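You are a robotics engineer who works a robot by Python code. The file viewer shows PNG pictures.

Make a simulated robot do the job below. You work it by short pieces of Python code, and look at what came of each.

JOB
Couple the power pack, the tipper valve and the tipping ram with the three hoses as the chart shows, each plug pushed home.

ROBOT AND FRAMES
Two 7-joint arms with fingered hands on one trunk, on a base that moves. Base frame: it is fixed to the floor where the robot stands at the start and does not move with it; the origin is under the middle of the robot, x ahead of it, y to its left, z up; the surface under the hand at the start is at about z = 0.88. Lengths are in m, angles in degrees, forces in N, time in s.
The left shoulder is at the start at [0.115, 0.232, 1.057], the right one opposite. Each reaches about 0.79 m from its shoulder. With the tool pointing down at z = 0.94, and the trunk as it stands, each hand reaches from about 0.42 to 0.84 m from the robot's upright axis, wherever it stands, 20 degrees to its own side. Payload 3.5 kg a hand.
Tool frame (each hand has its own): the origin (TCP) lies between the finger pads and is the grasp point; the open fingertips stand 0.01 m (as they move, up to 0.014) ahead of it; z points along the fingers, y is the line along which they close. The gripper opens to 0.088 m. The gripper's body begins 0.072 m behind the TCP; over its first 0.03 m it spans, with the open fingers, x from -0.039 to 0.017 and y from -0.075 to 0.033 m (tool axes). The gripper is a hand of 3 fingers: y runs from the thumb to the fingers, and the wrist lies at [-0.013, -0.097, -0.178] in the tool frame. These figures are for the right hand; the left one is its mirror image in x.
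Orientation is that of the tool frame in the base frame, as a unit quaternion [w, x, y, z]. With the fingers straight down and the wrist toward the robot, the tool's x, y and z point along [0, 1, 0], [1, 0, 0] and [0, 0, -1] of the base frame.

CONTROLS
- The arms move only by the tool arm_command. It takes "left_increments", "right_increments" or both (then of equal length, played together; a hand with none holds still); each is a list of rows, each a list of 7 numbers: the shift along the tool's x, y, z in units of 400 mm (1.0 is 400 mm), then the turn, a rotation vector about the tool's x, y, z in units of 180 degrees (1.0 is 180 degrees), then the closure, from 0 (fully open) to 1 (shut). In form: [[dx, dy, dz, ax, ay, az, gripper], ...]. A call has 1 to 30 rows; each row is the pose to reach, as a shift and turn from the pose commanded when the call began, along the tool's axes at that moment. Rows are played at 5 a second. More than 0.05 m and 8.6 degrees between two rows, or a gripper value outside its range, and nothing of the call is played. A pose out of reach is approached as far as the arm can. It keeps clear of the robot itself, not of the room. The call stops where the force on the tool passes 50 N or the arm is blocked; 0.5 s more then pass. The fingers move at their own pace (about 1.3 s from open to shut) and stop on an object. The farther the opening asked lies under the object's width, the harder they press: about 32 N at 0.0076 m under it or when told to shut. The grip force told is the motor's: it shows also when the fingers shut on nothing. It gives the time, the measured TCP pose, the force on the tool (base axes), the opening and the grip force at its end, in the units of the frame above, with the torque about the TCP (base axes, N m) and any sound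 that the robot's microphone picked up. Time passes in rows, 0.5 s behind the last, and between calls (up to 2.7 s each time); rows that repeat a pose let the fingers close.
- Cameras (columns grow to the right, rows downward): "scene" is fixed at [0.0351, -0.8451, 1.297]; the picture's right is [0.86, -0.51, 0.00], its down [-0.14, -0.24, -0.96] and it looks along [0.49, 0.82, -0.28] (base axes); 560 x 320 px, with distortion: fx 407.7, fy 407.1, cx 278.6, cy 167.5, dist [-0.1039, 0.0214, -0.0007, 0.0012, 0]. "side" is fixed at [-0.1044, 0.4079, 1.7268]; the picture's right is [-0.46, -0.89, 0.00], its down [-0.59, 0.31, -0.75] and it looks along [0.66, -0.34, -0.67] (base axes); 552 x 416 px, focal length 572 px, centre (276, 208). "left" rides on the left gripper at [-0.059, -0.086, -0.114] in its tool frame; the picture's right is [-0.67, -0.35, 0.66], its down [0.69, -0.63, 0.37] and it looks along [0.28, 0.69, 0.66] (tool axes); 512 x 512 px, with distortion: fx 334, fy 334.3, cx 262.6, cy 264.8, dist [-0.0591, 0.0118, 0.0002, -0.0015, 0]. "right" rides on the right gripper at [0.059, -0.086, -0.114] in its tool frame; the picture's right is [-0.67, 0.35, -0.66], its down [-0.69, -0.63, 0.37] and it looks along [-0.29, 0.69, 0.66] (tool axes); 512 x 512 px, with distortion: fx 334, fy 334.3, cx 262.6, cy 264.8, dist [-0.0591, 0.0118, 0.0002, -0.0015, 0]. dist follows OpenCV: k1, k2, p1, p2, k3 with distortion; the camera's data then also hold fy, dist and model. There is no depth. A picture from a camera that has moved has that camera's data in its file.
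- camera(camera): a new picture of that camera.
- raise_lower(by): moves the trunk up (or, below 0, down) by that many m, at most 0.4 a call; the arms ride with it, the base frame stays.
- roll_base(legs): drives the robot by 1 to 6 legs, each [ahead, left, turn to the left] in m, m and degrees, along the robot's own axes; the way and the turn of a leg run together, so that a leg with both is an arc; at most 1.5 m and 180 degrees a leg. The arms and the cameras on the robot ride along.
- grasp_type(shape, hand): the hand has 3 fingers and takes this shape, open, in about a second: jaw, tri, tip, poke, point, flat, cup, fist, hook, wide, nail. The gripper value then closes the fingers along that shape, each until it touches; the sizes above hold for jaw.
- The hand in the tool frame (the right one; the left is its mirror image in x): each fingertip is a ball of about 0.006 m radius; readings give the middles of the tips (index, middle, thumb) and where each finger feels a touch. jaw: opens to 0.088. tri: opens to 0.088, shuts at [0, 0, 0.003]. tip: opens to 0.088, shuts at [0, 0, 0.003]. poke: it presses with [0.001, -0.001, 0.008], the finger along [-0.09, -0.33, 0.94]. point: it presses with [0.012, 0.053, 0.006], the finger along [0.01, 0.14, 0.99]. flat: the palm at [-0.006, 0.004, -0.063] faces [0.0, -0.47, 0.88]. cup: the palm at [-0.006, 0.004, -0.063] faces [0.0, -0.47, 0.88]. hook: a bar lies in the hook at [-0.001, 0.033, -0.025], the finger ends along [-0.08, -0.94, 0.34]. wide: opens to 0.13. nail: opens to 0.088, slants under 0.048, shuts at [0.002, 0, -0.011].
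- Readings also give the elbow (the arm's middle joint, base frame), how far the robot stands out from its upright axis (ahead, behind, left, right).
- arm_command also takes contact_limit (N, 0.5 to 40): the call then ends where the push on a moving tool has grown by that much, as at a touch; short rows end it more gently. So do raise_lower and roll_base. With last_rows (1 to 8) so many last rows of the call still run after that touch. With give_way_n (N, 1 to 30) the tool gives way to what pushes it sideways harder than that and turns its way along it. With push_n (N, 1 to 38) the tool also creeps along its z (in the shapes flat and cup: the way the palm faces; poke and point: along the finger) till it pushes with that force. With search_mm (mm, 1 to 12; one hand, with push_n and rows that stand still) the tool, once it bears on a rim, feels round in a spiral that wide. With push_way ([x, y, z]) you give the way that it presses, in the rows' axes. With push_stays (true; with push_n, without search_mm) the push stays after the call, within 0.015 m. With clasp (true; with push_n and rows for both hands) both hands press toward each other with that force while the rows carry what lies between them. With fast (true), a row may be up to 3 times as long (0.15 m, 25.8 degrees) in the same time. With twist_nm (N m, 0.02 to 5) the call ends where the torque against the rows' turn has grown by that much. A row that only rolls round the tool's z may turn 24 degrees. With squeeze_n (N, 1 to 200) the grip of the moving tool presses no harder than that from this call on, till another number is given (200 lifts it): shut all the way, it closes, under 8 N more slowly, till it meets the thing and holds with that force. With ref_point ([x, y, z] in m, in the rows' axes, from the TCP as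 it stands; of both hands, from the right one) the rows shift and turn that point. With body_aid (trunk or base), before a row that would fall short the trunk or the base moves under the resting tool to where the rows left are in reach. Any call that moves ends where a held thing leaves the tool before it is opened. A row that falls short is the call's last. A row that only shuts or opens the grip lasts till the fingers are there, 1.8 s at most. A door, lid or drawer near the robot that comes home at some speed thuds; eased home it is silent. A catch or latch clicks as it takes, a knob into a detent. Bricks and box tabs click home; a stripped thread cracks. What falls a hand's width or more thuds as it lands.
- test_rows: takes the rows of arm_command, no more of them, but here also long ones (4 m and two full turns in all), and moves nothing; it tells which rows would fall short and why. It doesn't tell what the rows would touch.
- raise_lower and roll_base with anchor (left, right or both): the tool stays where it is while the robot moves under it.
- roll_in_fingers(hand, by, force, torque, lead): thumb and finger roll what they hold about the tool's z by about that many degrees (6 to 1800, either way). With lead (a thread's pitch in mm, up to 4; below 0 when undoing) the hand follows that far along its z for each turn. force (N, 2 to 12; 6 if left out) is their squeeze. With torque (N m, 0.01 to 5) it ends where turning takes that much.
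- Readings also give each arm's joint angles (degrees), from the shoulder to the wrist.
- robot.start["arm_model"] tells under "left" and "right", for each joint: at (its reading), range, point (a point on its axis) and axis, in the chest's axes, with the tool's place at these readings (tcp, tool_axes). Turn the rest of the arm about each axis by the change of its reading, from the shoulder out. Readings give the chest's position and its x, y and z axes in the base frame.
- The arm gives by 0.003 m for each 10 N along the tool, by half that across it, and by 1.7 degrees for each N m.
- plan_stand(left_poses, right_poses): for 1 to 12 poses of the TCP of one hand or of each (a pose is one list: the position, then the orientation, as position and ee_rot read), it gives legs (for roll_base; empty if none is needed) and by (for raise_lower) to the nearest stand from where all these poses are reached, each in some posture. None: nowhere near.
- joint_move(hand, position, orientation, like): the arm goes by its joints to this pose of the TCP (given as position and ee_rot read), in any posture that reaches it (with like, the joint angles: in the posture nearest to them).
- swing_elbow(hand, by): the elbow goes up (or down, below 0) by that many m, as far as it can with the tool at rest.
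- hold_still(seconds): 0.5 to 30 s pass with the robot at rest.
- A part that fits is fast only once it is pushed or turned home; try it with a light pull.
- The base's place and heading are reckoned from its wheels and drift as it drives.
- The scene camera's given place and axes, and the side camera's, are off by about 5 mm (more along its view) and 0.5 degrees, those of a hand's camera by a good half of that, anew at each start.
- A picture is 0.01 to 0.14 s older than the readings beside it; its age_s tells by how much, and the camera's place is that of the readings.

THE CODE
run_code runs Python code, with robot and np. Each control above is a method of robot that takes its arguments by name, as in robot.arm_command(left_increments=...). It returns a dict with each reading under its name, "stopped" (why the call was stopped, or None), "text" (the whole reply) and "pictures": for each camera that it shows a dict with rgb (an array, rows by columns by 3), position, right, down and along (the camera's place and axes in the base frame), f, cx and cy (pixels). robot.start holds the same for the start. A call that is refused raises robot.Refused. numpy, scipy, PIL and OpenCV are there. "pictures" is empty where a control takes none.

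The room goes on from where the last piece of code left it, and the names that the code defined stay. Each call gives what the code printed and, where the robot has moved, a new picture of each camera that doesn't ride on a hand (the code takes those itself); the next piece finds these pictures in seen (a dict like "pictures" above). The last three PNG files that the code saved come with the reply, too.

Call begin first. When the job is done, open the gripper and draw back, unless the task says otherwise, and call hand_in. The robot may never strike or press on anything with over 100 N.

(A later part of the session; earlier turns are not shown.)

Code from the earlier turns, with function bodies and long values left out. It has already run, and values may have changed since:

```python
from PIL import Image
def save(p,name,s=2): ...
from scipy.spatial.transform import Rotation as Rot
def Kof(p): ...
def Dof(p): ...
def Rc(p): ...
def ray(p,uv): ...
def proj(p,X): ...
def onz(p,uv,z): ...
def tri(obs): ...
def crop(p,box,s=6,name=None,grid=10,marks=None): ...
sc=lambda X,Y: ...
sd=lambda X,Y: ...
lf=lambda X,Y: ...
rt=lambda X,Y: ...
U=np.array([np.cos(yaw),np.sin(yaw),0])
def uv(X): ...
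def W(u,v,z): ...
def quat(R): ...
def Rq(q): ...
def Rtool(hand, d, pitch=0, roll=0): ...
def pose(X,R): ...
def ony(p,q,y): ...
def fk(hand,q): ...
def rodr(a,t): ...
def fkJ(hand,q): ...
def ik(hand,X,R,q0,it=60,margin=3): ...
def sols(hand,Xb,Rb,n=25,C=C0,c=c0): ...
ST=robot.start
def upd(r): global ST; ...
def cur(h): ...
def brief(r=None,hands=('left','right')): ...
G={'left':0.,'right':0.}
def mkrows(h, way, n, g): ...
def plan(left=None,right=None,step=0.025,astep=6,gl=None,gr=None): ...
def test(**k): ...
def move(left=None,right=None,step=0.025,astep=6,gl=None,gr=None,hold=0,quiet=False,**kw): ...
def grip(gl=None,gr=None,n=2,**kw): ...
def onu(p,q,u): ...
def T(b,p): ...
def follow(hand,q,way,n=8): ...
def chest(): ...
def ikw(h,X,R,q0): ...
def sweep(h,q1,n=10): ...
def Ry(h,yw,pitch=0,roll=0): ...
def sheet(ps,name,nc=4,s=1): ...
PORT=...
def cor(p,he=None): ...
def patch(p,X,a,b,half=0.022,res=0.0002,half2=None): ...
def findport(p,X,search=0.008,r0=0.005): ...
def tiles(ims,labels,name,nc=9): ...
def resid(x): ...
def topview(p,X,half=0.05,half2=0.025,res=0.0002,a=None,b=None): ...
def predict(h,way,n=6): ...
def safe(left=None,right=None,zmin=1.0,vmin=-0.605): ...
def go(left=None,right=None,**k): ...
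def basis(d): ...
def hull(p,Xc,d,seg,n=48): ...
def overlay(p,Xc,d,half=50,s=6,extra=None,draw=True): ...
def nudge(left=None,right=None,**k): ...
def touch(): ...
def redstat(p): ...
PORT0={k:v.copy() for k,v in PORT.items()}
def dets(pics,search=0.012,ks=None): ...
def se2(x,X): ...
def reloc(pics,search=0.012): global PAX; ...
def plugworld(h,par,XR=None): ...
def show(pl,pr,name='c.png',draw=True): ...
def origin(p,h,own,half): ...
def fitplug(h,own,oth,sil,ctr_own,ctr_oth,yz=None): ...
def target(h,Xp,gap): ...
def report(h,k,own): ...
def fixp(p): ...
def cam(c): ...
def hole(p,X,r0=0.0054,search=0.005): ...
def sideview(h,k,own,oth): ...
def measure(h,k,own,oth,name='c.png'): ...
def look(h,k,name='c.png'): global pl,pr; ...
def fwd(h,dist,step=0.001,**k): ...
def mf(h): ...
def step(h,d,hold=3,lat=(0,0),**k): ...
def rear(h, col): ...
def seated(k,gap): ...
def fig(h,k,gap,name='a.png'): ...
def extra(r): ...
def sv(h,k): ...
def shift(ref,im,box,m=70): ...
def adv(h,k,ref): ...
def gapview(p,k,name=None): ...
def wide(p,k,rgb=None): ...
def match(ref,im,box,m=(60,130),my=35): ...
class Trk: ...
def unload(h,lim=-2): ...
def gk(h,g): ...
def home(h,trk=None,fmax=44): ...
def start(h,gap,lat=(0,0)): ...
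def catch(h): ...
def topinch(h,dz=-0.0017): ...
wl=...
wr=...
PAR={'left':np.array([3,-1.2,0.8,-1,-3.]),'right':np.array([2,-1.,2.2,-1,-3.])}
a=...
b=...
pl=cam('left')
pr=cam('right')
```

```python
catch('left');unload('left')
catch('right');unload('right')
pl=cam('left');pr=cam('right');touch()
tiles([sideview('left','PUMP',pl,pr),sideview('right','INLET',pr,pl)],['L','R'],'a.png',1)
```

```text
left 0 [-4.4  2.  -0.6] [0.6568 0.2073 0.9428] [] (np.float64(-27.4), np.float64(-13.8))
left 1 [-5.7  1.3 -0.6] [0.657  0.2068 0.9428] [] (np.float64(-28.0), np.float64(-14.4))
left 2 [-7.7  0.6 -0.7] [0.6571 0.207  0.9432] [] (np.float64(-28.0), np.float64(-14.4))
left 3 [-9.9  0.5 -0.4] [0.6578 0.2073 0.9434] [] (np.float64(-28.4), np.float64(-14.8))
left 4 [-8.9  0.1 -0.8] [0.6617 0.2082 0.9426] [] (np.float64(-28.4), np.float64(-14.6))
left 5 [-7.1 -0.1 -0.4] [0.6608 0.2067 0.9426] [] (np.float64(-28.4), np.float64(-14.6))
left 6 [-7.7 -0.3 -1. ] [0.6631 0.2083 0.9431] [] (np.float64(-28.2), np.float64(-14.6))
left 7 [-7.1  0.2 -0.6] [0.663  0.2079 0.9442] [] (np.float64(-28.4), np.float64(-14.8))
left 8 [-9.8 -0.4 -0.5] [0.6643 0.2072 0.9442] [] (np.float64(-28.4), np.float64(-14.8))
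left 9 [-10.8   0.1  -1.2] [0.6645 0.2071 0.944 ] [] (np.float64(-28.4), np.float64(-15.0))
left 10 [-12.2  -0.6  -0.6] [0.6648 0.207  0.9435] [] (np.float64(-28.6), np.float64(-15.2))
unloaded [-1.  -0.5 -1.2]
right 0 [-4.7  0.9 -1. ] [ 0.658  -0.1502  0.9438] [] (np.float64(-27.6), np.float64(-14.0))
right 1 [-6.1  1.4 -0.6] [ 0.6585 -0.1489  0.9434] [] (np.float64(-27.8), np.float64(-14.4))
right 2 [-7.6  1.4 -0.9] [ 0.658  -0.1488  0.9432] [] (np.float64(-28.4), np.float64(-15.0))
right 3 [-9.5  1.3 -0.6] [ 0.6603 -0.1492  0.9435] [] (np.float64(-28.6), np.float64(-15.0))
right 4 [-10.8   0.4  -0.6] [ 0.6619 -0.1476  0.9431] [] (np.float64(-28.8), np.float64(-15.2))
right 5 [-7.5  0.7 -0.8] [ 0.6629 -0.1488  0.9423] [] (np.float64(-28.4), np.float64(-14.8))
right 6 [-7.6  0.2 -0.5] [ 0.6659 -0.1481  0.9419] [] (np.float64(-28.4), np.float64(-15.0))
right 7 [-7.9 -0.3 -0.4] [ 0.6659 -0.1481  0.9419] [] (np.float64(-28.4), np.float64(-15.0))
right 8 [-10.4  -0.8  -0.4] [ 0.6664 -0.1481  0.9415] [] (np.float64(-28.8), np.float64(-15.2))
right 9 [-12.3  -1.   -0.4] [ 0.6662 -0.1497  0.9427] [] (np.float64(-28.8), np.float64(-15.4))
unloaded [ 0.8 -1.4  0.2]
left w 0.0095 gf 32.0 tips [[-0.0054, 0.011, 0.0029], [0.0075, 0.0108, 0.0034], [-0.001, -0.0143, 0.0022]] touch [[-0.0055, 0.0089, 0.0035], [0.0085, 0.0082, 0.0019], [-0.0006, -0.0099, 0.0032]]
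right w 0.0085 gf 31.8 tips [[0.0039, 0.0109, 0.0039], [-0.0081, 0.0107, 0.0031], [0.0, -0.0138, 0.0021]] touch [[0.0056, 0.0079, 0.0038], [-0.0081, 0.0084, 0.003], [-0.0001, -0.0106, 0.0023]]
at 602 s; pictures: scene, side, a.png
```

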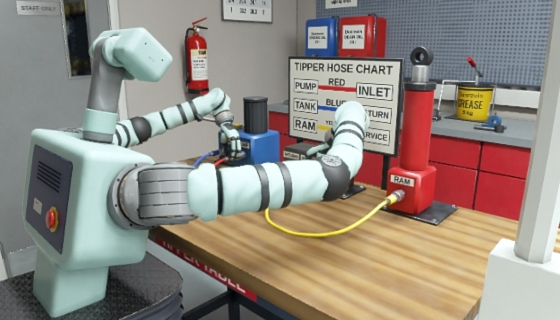

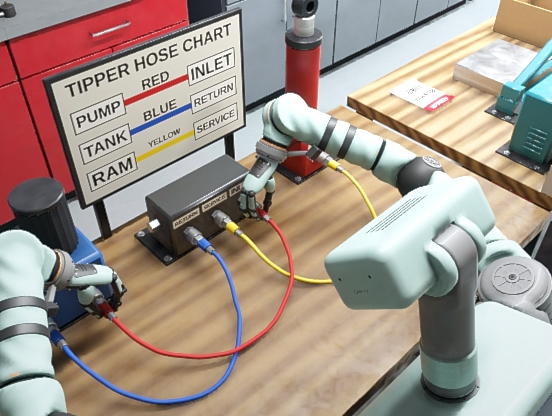

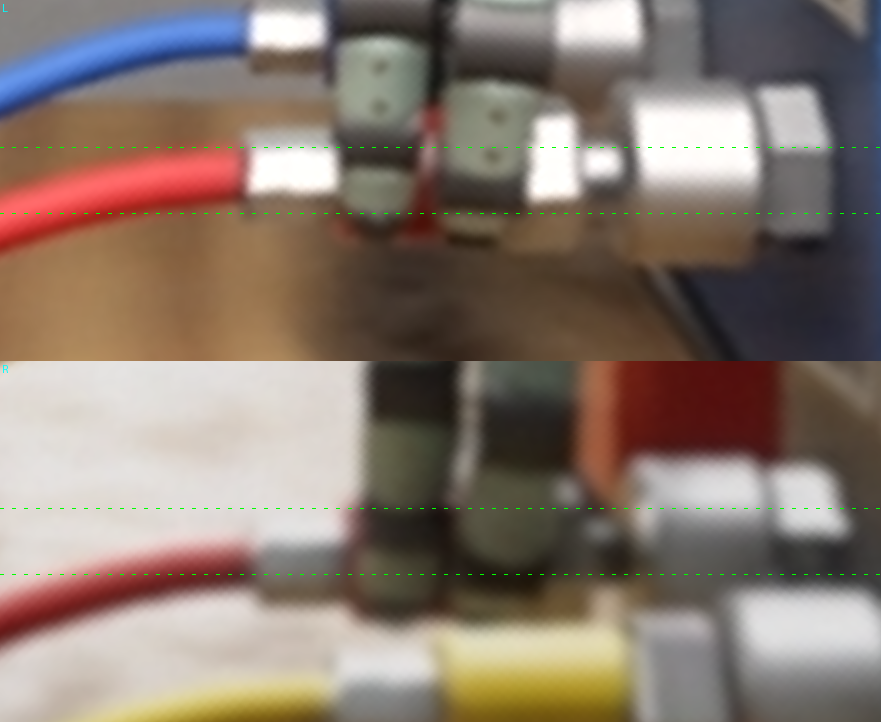

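```python
topinch('left',-0.0022)
trk=Trk('left','PUMP',(600,100,770,340),(900,80,1190,260))
t=ST['left_touch']
if t and t[0] and t[2] and ST['left_gripper_width']<0.011: e=home('left',trk)
trk();trk.save('b.png')
```

```text
pinch at [0.6471 0.2067 0.941 ] (np.float64(-27.2), np.float64(-13.8))
t 612.0 stopped: None base [0.0413, 0.0226, 16.2]
  left uvz [0.6472 0.2079 0.9405] F(uvz) [ 0.5 -0.2 -0.7] T [0. 0. 0.] w 0.033 gf 0.1 q [84.7, 58.4, -42.8, 74.4, 144.4, -106.3, -20.8] elb [0.407 0.418 1.033]
touch [[-0.0007, 0.0045, 0.0024], None, [-0.0002, -0.0096, 0.0011]] [-0.4 -0.3 -0.1] 0.0099
0 [-4.8 -0.5  0. ] [ 0.3 -0.3] [] 0.0095 [[-0.0014, 0.0046, 0.0022], None, [-0.0015, -0.0096, 0.0001]]
1 [-7.5  0.8 -0.2] [ 0.5 -0.5] [] 0.009 [[-0.0032, 0.0049, 0.0027], None, [-0.0014, -0.0095, -0.0005]]
2 [-10.9  -0.1   0.1] [ 0.6 -0.6] [] 0.009 [[-0.0028, 0.0062, 0.002], None, [-0.0019, -0.0083, 0.0]]
3 [-16.4  -0.4  -0.1] [ 1.2 -0.5] [] 0.009 [[-0.0019, 0.0056, 0.0017], None, [-0.0019, -0.0091, 0.0004]]
4 [-19.   -1.    0.4] [ 1.6 -0.5] [] 0.0091 [[-0.0018, 0.0063, 0.0029], None, [-0.0027, -0.009, 0.0003]]
5 [-22.8  -1.4  -0.2] [ 1.9 -0.5] [] 0.009 [[-0.0015, 0.0063, 0.0023], None, [-0.0035, -0.0072, 0.0003]]
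6 [-26.9  -1.   -0.4] [ 2.4 -0.6] [] 0.009 [[-0.0019, 0.007, 0.003], None, [-0.0039, -0.0085, 0.0001]]
7 [-29.9  -0.1  -0.5] [ 2.7 -0.4] [] 0.009 [[-0.0016, 0.007, 0.0029], None, [-0.0039, -0.0086, 0.0006]]
8 [-33.4  -1.1   0.3] [ 2.8 -0.5] [] 0.009 [[-0.001, 0.0064, 0.0024], None, [-0.0057, -0.0081, 0.0013]]
9 [-36.5  -0.4   0.3] [ 3.1 -0.5] [] 0.009 [[-0.0027, 0.0069, 0.0037], None, [-0.0053, -0.0085, 0.0005]]
10 [-28.9   0.6   0. ] [ 6.2 -0.4] ['heard: snap'] 0.0089 [[-0.0019, 0.0072, 0.0029], None, [-0.0051, -0.0093, 0.0001]]
at 623 s; pictures: scene, side, b.png
```

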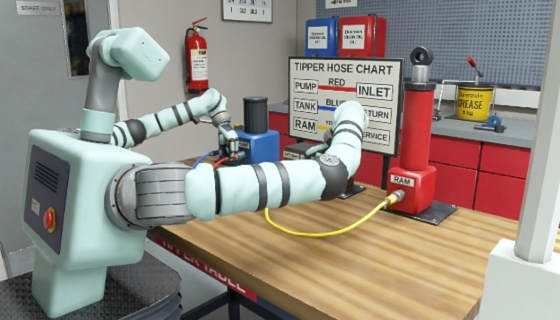

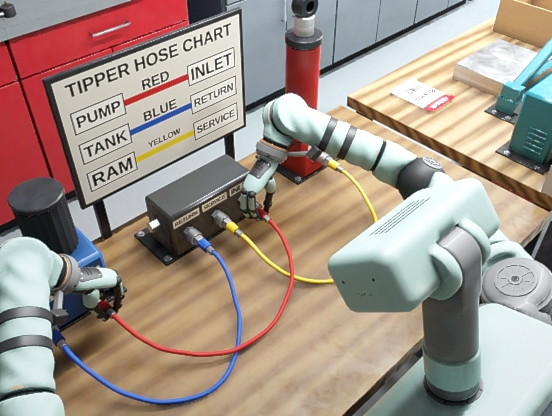

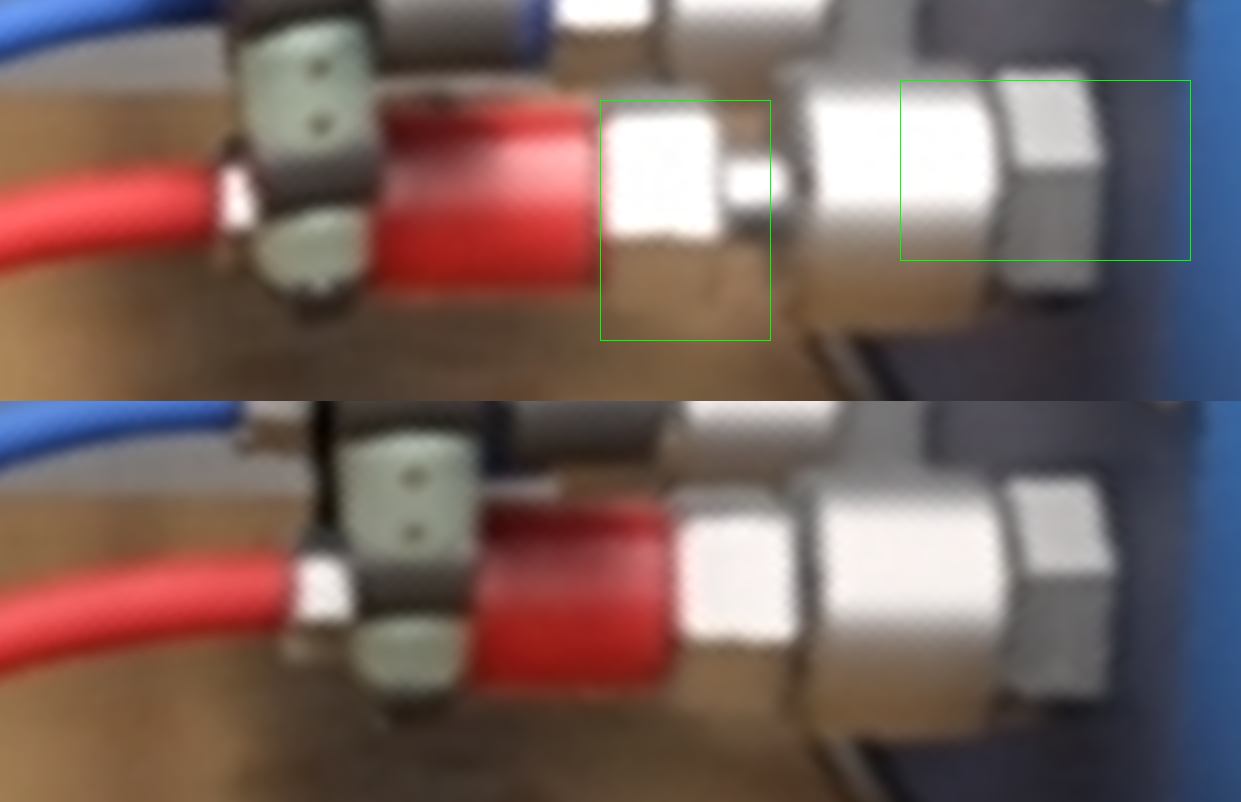

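```python
unload('left');grip(gl=0.6,n=3)
nudge(left=(-0.012,0,0.04),step=0.008,quiet=True)
pr=cam('right');g1=gapview(pr,'PUMP')
topinch('right',-0.0022)
trk=Trk('right','INLET',(600,100,770,300),(900,80,1190,230))
t=ST['right_touch']
if t and t[0] and t[2] and ST['right_gripper_width']<0.011: e=home('right',trk)
trk();trk.save('b.png');Image.fromarray(g1).save('a.png')
```

```text
unloaded [ 0.6 -0.  -1.1]
pinch at [ 0.6449 -0.1491  0.9401] (np.float64(-27.0), np.float64(-13.2))
t 640.4 stopped: None base [0.0413, 0.0226, 16.2]
  right uvz [ 0.6453 -0.149   0.9395] F(uvz) [ 0.8 -1.   0.4] T [ 0.02 -0.02 -0.01] w 0.0287 gf 0.0 q [85.9, 55.6, -44.1, 77.1, 140.7, -101.7, -17.8] elb [ 0.415 -0.389  1.036]
touch [[0.0025, 0.0038, -0.0023], None, [-0.0011, -0.0063, -0.0019]] [-0.8 -0.3 -0.3] 0.0065
0 [-3.9 -0.6 -1.7] [ 0.  -0.1] [] 0.0063 [[0.0033, 0.0037, -0.0011], None, [0.0024, -0.006, -0.0024]]
1 [-6.3 -1.1 -0.2] [ 0.1 -0.1] [] 0.0063 [[0.0033, 0.0036, -0.0016], None, [0.0023, -0.0062, -0.0023]]
2 [-10.3  -1.1  -1.9] [ 0.2 -0.1] [] 0.0062 [[0.003, 0.0051, -0.0022], None, [0.0035, -0.0066, -0.0017]]
3 [-14.1  -1.3  -0.9] [0.1 0. ] [] 0.0059 [[0.003, 0.0053, -0.0017], None, [0.0041, -0.0061, -0.0024]]
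4 [-19.    0.6  -2.1] [ 0.2 -0.1] [] 0.0059 [[0.0033, 0.005, -0.0008], None, [0.0048, -0.0057, -0.0018]]
5 [-23.    0.2  -1.8] [0.4 0. ] [] 0.0059 [[0.0016, 0.0053, -0.0002], None, [0.0034, -0.006, -0.0016]]
6 [-27.1   0.   -2.5] [0.9 0.1] [] 0.0059 [[0.0021, 0.0055, -0.0006], None, [0.0043, -0.006, -0.0023]]
7 [-29.2  -0.   -2.6] [0.9 0.1] [] 0.0059 [[0.0027, 0.0046, 0.0003], None, [0.0046, -0.0061, -0.0019]]
8 [-30.    0.7  -1.1] [1.4 0.3] [] 0.0059 [[0.0028, 0.0049, -0.0004], None, [0.005, -0.006, -0.0034]]
9 [-32.1   0.4  -2.4] [1.5 0.3] [] 0.0059 [[0.0031, 0.0051, 0.0005], None, [0.005, -0.0061, -0.0029]]
10 [-34.7  -0.9  -2.3] [1.8 0.4] [] 0.0059 [[0.0036, 0.0053, 0.0011], None, [0.0044, -0.0062, -0.0035]]
11 [-34.9  -0.3  -1.9] [2.9 0.7] [] 0.0059 [[0.0034, 0.0047, 0.0014], None, [0.0058, -0.007, -0.0037]]
12 [-37.2   0.4  -2.7] [3.3 0.7] [] 0.0059 [[0.003, 0.0048, 0.001], None, [0.0054, -0.0064, -0.0032]]
13 [-36.2  -0.   -0.7] [3.2 0.9] [] 0.0059 [[0.0031, 0.0047, 0.001], None, [0.0048, -0.0065, -0.0039]]
14 [-32.4  -0.8  -0.6] [-8.  -5.2] ['heard: snap'] 0.0059 [[0.0033, 0.0052, 0.0002], None, [0.0044, -0.0069, -0.0043]]
at 654 s; pictures: scene, side, b.png, a.png
```

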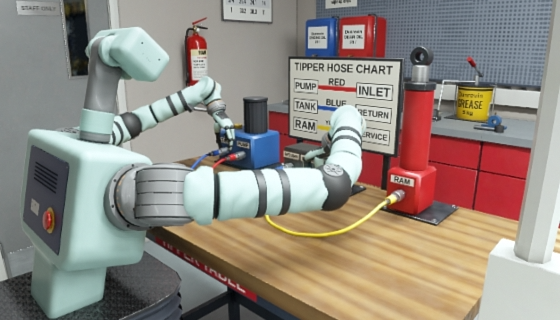

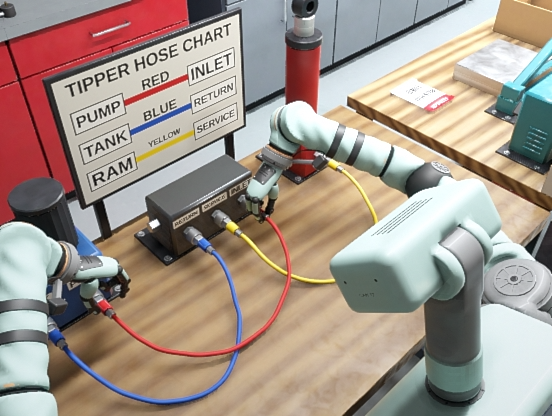

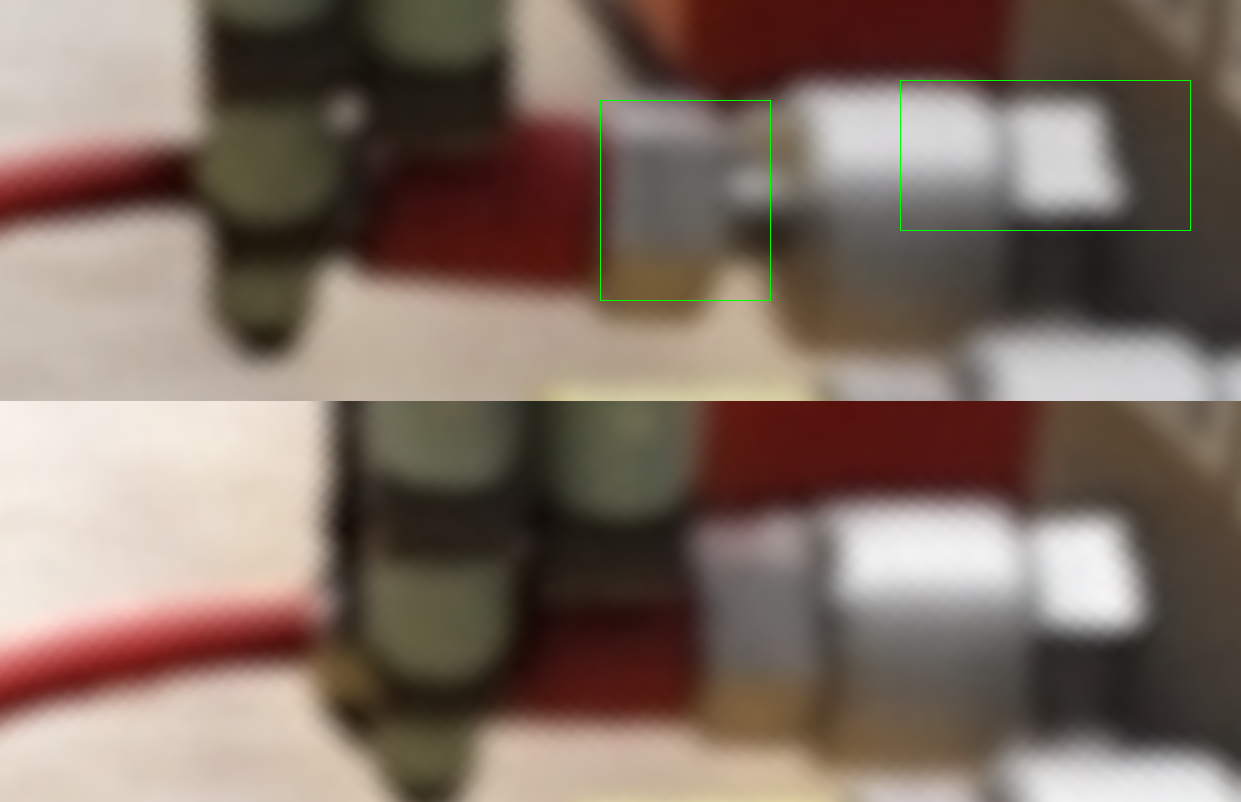

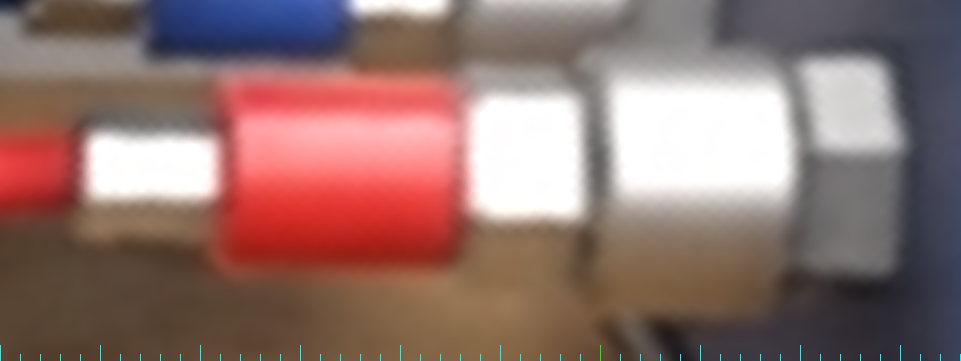

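```python
unload('right');grip(gr=0.62,n=3)
nudge(right=(-0.012,0,0.055),step=0.008,quiet=True)
go(left=(W(0.65,0.13,1.01),Ry('left',80)),right=(W(0.645,-0.10,1.02),Ry('right',80)),step=0.012,hold=2)
pl=cam('left');pr=cam('right')
ims=[gapview(pr,'TANK'),gapview(pr,'PUMP'),gapview(pl,'RETURN'),gapview(pl,'SERVICE')]
sheet([pl,pr],'b.png',2,1.5)
go(right=(W(0.60,-0.30,1.08),Ry('right',50)),step=0.015)
go(left=(W(0.65,-0.02,1.02),Ry('left',80)),step=0.012,hold=2)
pl=cam('left');ims+=[gapview(pl,'INLET'),gapview(pl,'RAM')]
tiles(ims,['TANK','PUMP','RETURN','SERVICE','INLET','RAM'],'a.png',2);save(pl,'c.png')
```

```text
unloaded [ 1.9 -0.2 -0.1]
left pred elbow min [0.415 0.383 1.061] max [0.432 0.413 1.075] margin 18 err 0.0002 q [  96.   53.  -47.   75.  138. -100.   -3.]
right pred elbow min [ 0.423 -0.379  1.067] max [ 0.432 -0.36   1.085] margin 19 err 0.0001 q [ 99.  53. -49.  76. 139. -99.  -2.]
t 665.9 stopped: None base [0.0413, 0.0226, 16.2]
  left uvz [0.6498 0.1272 1.011 ] F(uvz) [ 0.1  0.1 -0.1] T [-0.    0.03  0.  ] w 0.0361 gf 0.0 q [97.4, 54.3, -48.3, 76.6, 138.9, -99.0, -3.6] elb [0.43  0.386 1.078]
  right uvz [ 0.6425 -0.0998  1.0197] F(uvz) [-0.3 -0.1  0.5] T [-0.02  0.04  0.02] w 0.0326 gf 0.0 q [98.8, 54.1, -48.6, 77.3, 139.7, -99.5, -1.7] elb [ 0.43  -0.364  1.087]
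right pred elbow min [ 0.314 -0.478  1.089] max [ 0.416 -0.389  1.121] margin 20 err 0.0 q [ 94.  86. -45.  88. 144. -99.  12.]
t 669.4 stopped: None base [0.0413, 0.0226, 16.2]
  right uvz [ 0.5994 -0.3002  1.0807] F(uvz) [-0.  -0.7  0.1] T [-0.01  0.01  0.01] w 0.0326 gf 0.1 q [93.2, 86.8, -43.7, 88.6, 144.2, -99.5, 12.2] elb [ 0.308 -0.48   1.124]
left pred elbow min [0.438 0.274 1.08 ] max [0.462 0.367 1.096] margin 27 err 0.0 q [107.  34. -53.  64. 130. -93.   2.]
t 673.2 stopped: None base [0.0413, 0.0226, 16.2]
  left uvz [ 0.6516 -0.0199  1.0214] F(uvz) [-0.1  0.1  0. ] T [-0.01 -0.02 -0.02] w 0.0361 gf 0.0 q [107.6, 34.3, -52.8, 64.6, 129.6, -93.7, 3.2] elb [0.461 0.275 1.098]
at 673 s; pictures: scene, side, b.png, a.png, c.png
```

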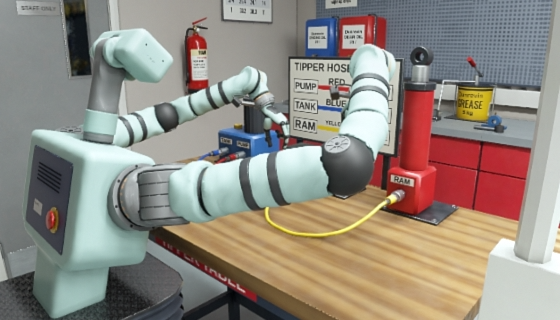

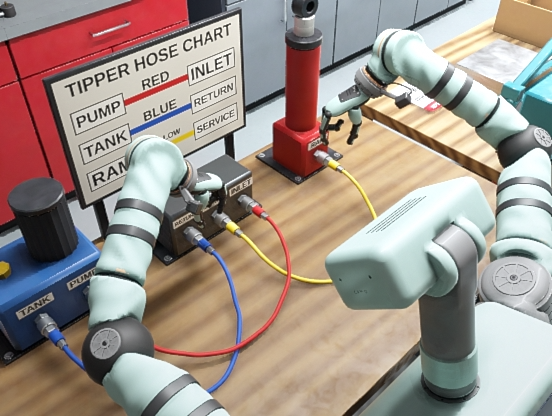

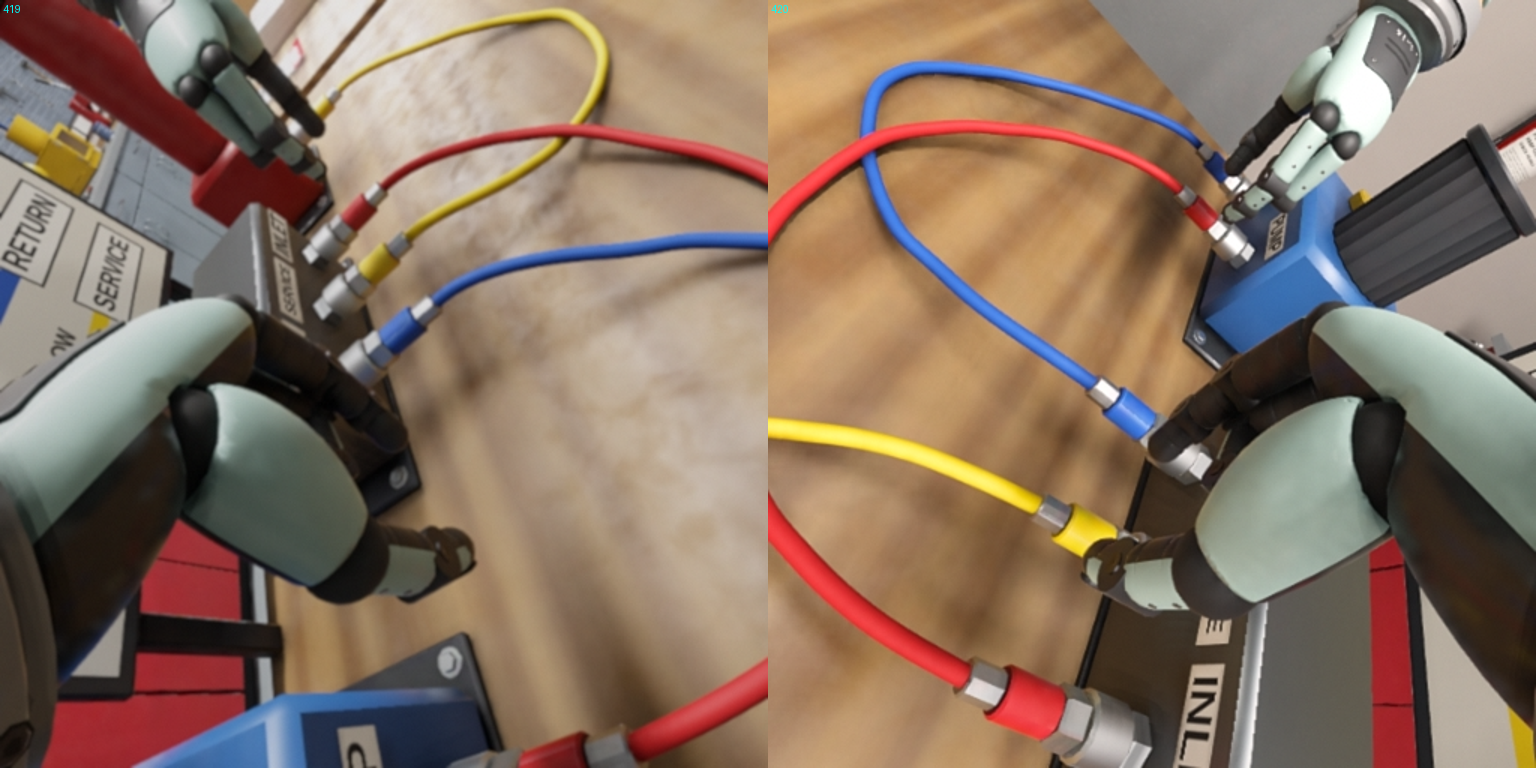

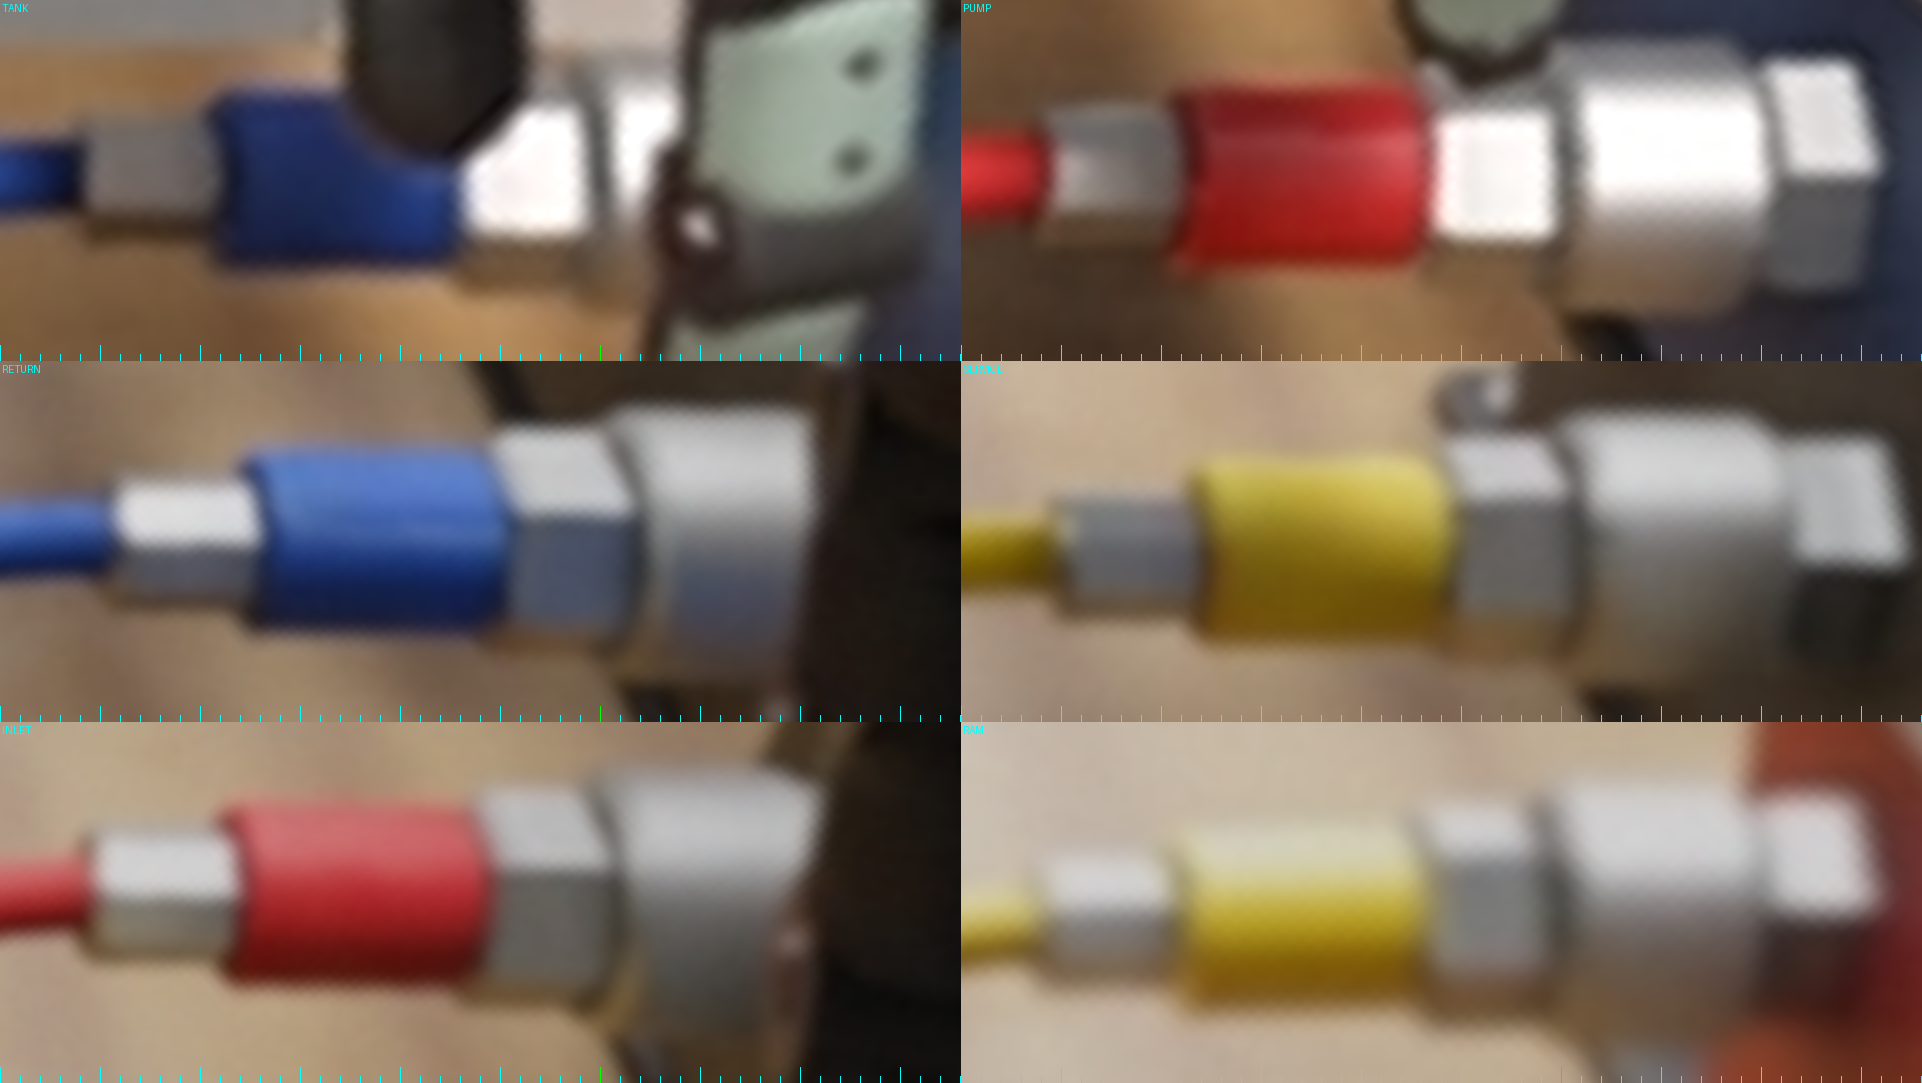

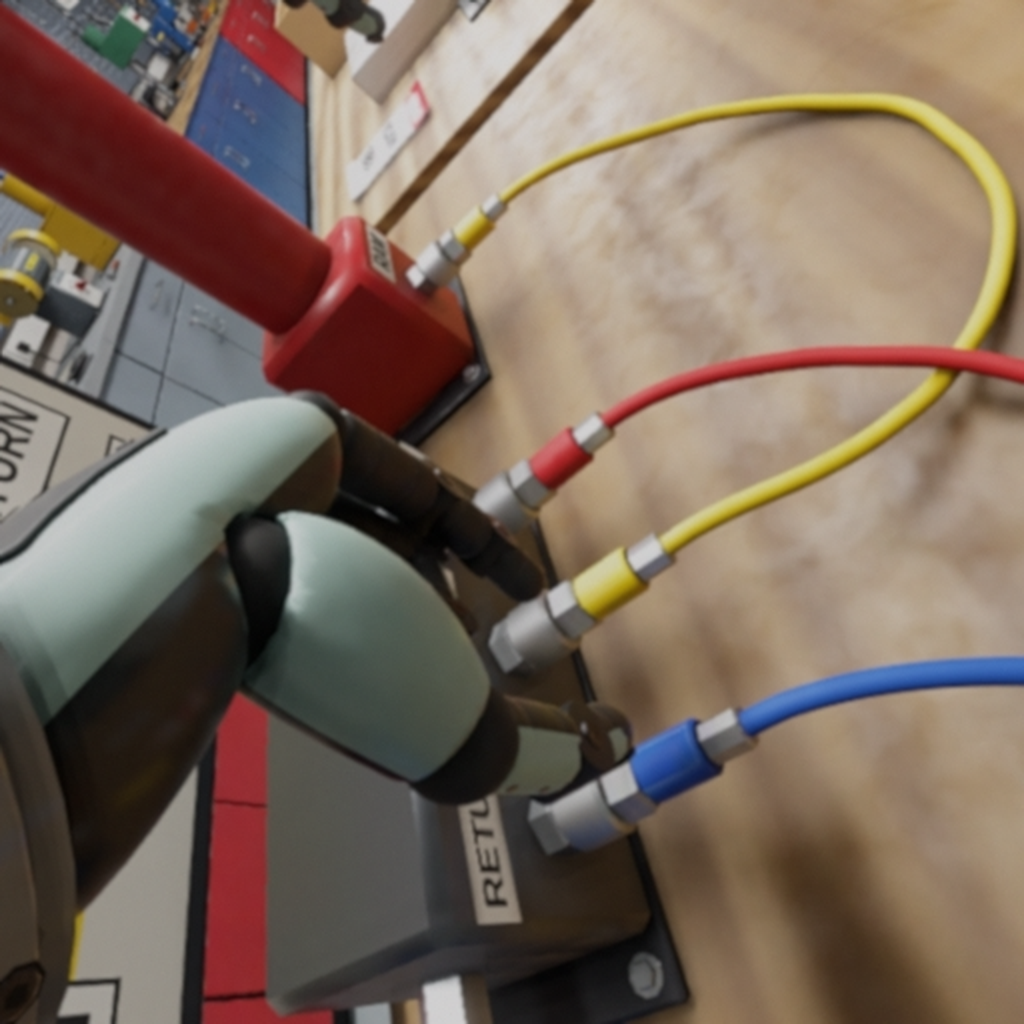

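```python
print(G)
brief()
```

```text
{'left': 0.6, 'right': 0.62}
t 673.2 stopped: None base [0.0413, 0.0226, 16.2]
  left uvz [ 0.6516 -0.0199  1.0214] F(uvz) [-0.1  0.1  0. ] T [-0.01 -0.02 -0.02] w 0.0361 gf 0.0 q [107.6, 34.3, -52.8, 64.6, 129.6, -93.7, 3.2] elb [0.461 0.275 1.098]
  right uvz [ 0.6003 -0.3008  1.0806] F(uvz) [0.1 0.4 0.5] T [0.   0.   0.03] w 0.0326 gf 0.1 q [93.4, 86.7, -43.8, 88.5, 144.2, -99.7, 12.2] elb [ 0.31  -0.476  1.124]
at 673 s; pictures: none, as the robot has not moved
```

```python
X,R=cur('left')
go(left=(X+W(0,0,0.07),R),contact_limit=10)
go(left=(W(0.54,0.28,1.10),Ry('left',20)),right=(W(0.54,-0.27,1.10),Ry('right',20)))
```

```text
left pred elbow min [0.455 0.248 1.103] max [0.462 0.269 1.141] margin 27 err 0.0003 q [ 116.   32.  -52.   53.  137. -102.    4.]
t 676.4 stopped: None base [0.0413, 0.0226, 16.2]
  left uvz [ 0.6532 -0.0223  1.0909] F(uvz) [ 0.8 -0.4  0. ] T [ 0.01 -0.   -0.01] w 0.0361 gf 0.1 q [116.4, 31.9, -51.7, 53.8, 136.5, -102.4, 4.7] elb [0.452 0.251 1.142]
left pred elbow min [0.266 0.315 1.137] max [0.446 0.507 1.157] margin 30 err 0.0002 q [107.  96. -55. 113. 131. -95.  57.]
right pred elbow min [ 0.268 -0.493  1.125] max [ 0.303 -0.484  1.148] margin 23 err 0.0 q [102.  96. -48. 112. 131. -98.  57.]
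t 680.1 stopped: None base [0.0413, 0.0226, 16.2]
  left uvz [0.5371 0.2847 1.0977] F(uvz) [ 0.5  0.4 -0.2] T [-0.02  0.01 -0.03] w 0.0361 gf 0.1 q [107.1, 97.6, -55.2, 113.9, 130.9, -93.5, 55.9] elb [0.255 0.514 1.162]
  right uvz [ 0.5402 -0.2691  1.0997] F(uvz) [ 0.9 -0.1  0.7] T [-0.01 -0.02 -0.01] w 0.0326 gf 0.0 q [100.3, 96.2, -47.1, 112.1, 131.6, -96.7, 56.0] elb [ 0.266 -0.491  1.153]
at 680 s; pictures: scene, side
```

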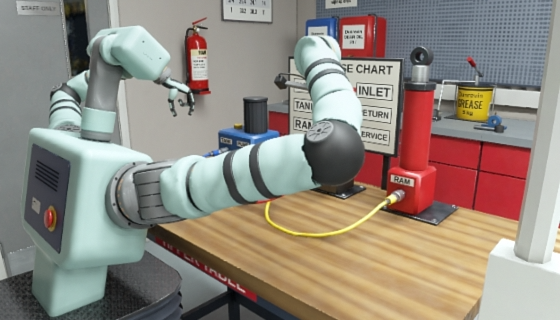

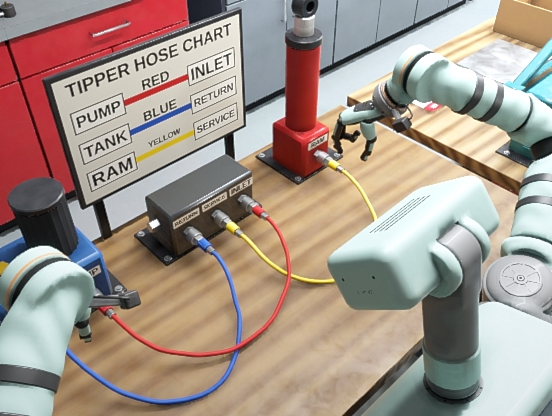

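```python
for h in ['left','right']:
    upd(robot.grasp_type(shape='jaw',hand=h)); G[h]=0
grip(gl=0,gr=0,n=2)
brief()
r=upd(robot.roll_base(legs=[[-0.15,0,0]]))
brief()
for c in ['left','right','side']:
    save(cam(c),f'final_{c}.png',2)
```

```text
t 683.1 stopped: None base [0.0413, 0.0226, 16.2]
  left uvz [0.5372 0.2846 1.0977] F(uvz) [1.6 0.5 0.3] T [0.05 0.01 0.02] w 0.083 gf 0.1 q [107.1, 97.6, -55.2, 113.8, 131.0, -93.5, 55.8] elb [0.255 0.514 1.162]
  right uvz [ 0.5405 -0.2688  1.1001] F(uvz) [ 0.3  0.4 -0.7] T [-0.02  0.02  0.01] w 0.0823 gf 0.0 q [100.3, 96.1, -47.2, 112.1, 131.4, -96.7, 56.1] elb [ 0.266 -0.491  1.153]
t 685.0 stopped: None base [-0.1022, -0.0148, 16.3]
  left uvz [0.388  0.2842 1.099 ] F(uvz) [ 2.  -0.1  0. ] T [-0.02  0.01 -0.02] w 0.083 gf 0.2 q [107.1, 97.5, -55.2, 113.8, 130.9, -93.5, 55.8] elb [0.108 0.513 1.163]
  right uvz [ 0.3901 -0.2705  1.0985] F(uvz) [-0.1  0.6  0.7] T [0.02 0.03 0.01] w 0.0823 gf 0.0 q [100.2, 96.1, -47.2, 112.0, 131.4, -96.6, 55.9] elb [ 0.114 -0.493  1.15 ]
at 685 s; pictures: scene, side, final_left.png, final_right.png, final_side.png
```

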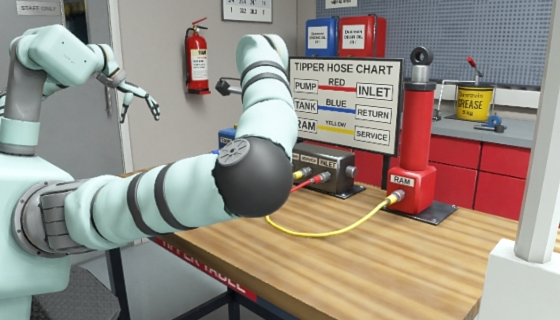

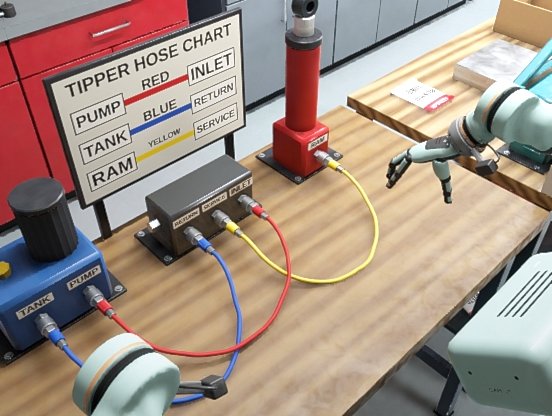

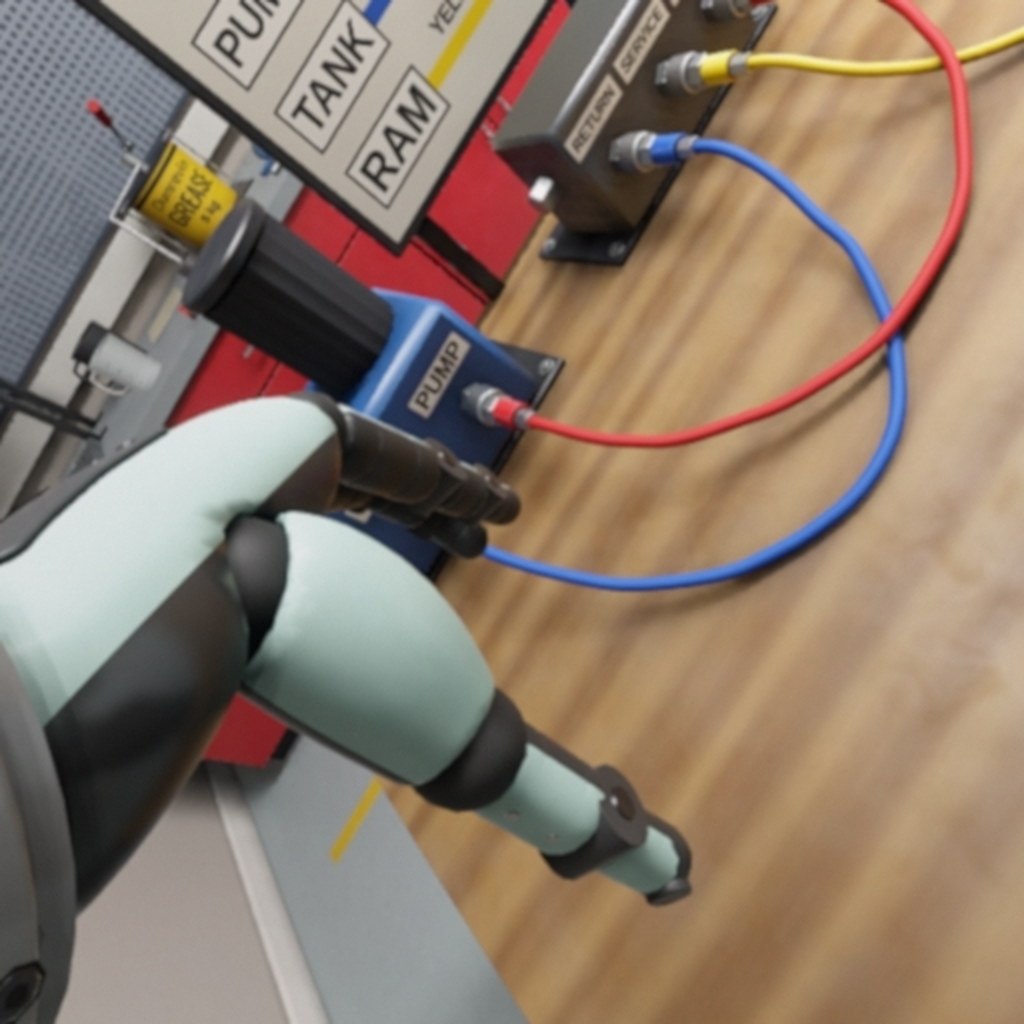

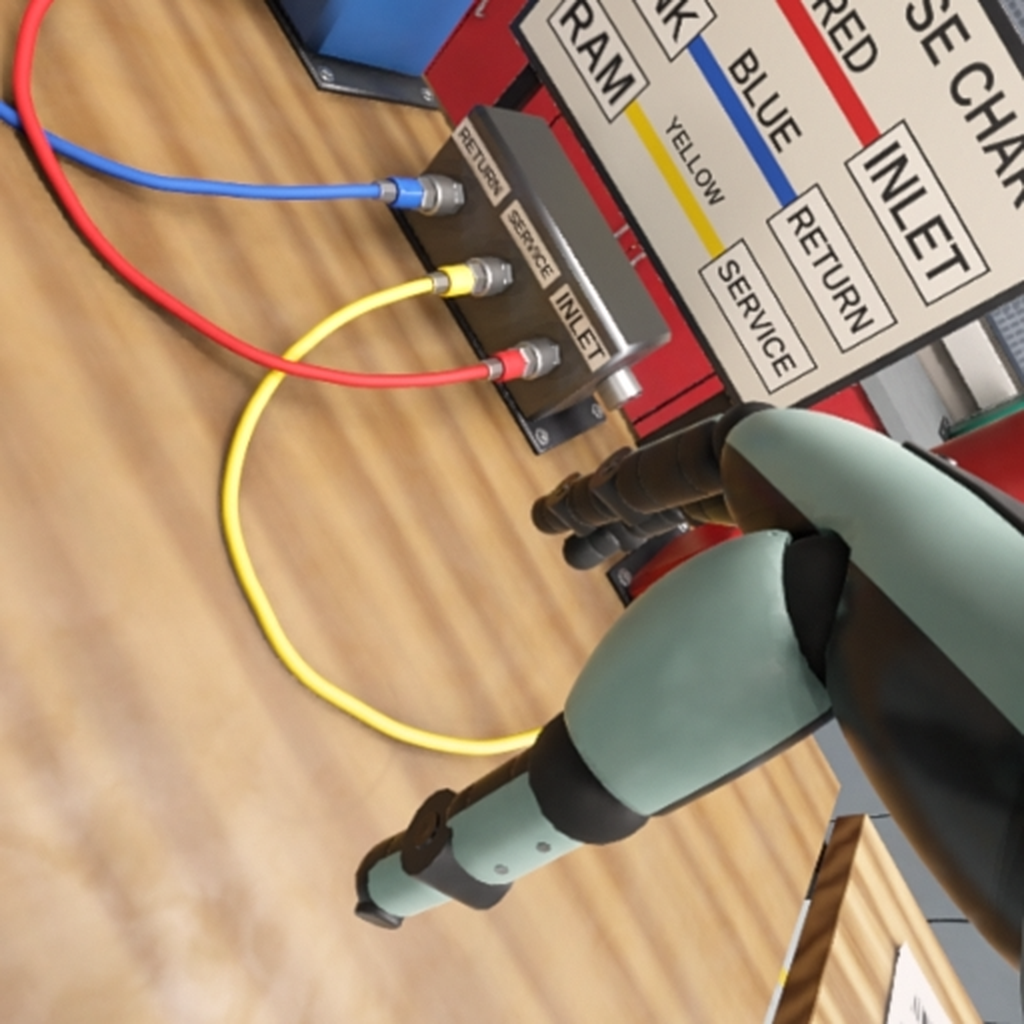

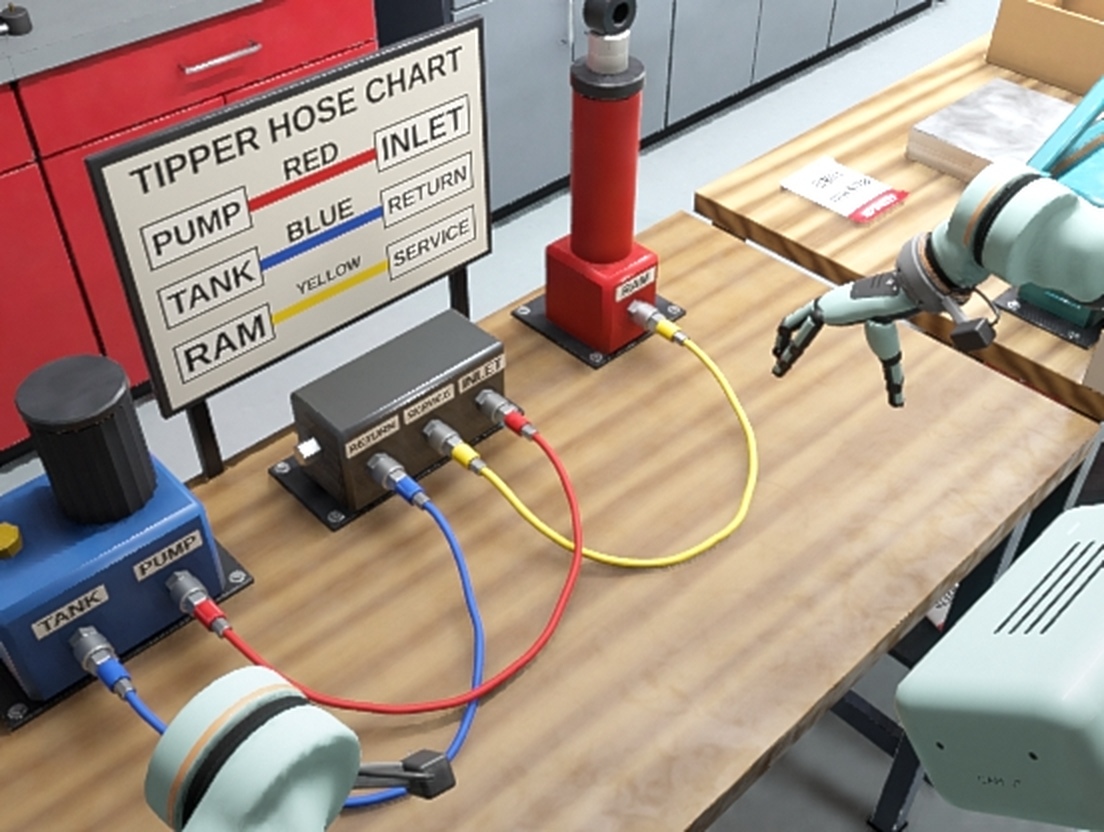

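Request:
hand_in()

```text
Handed in.
```

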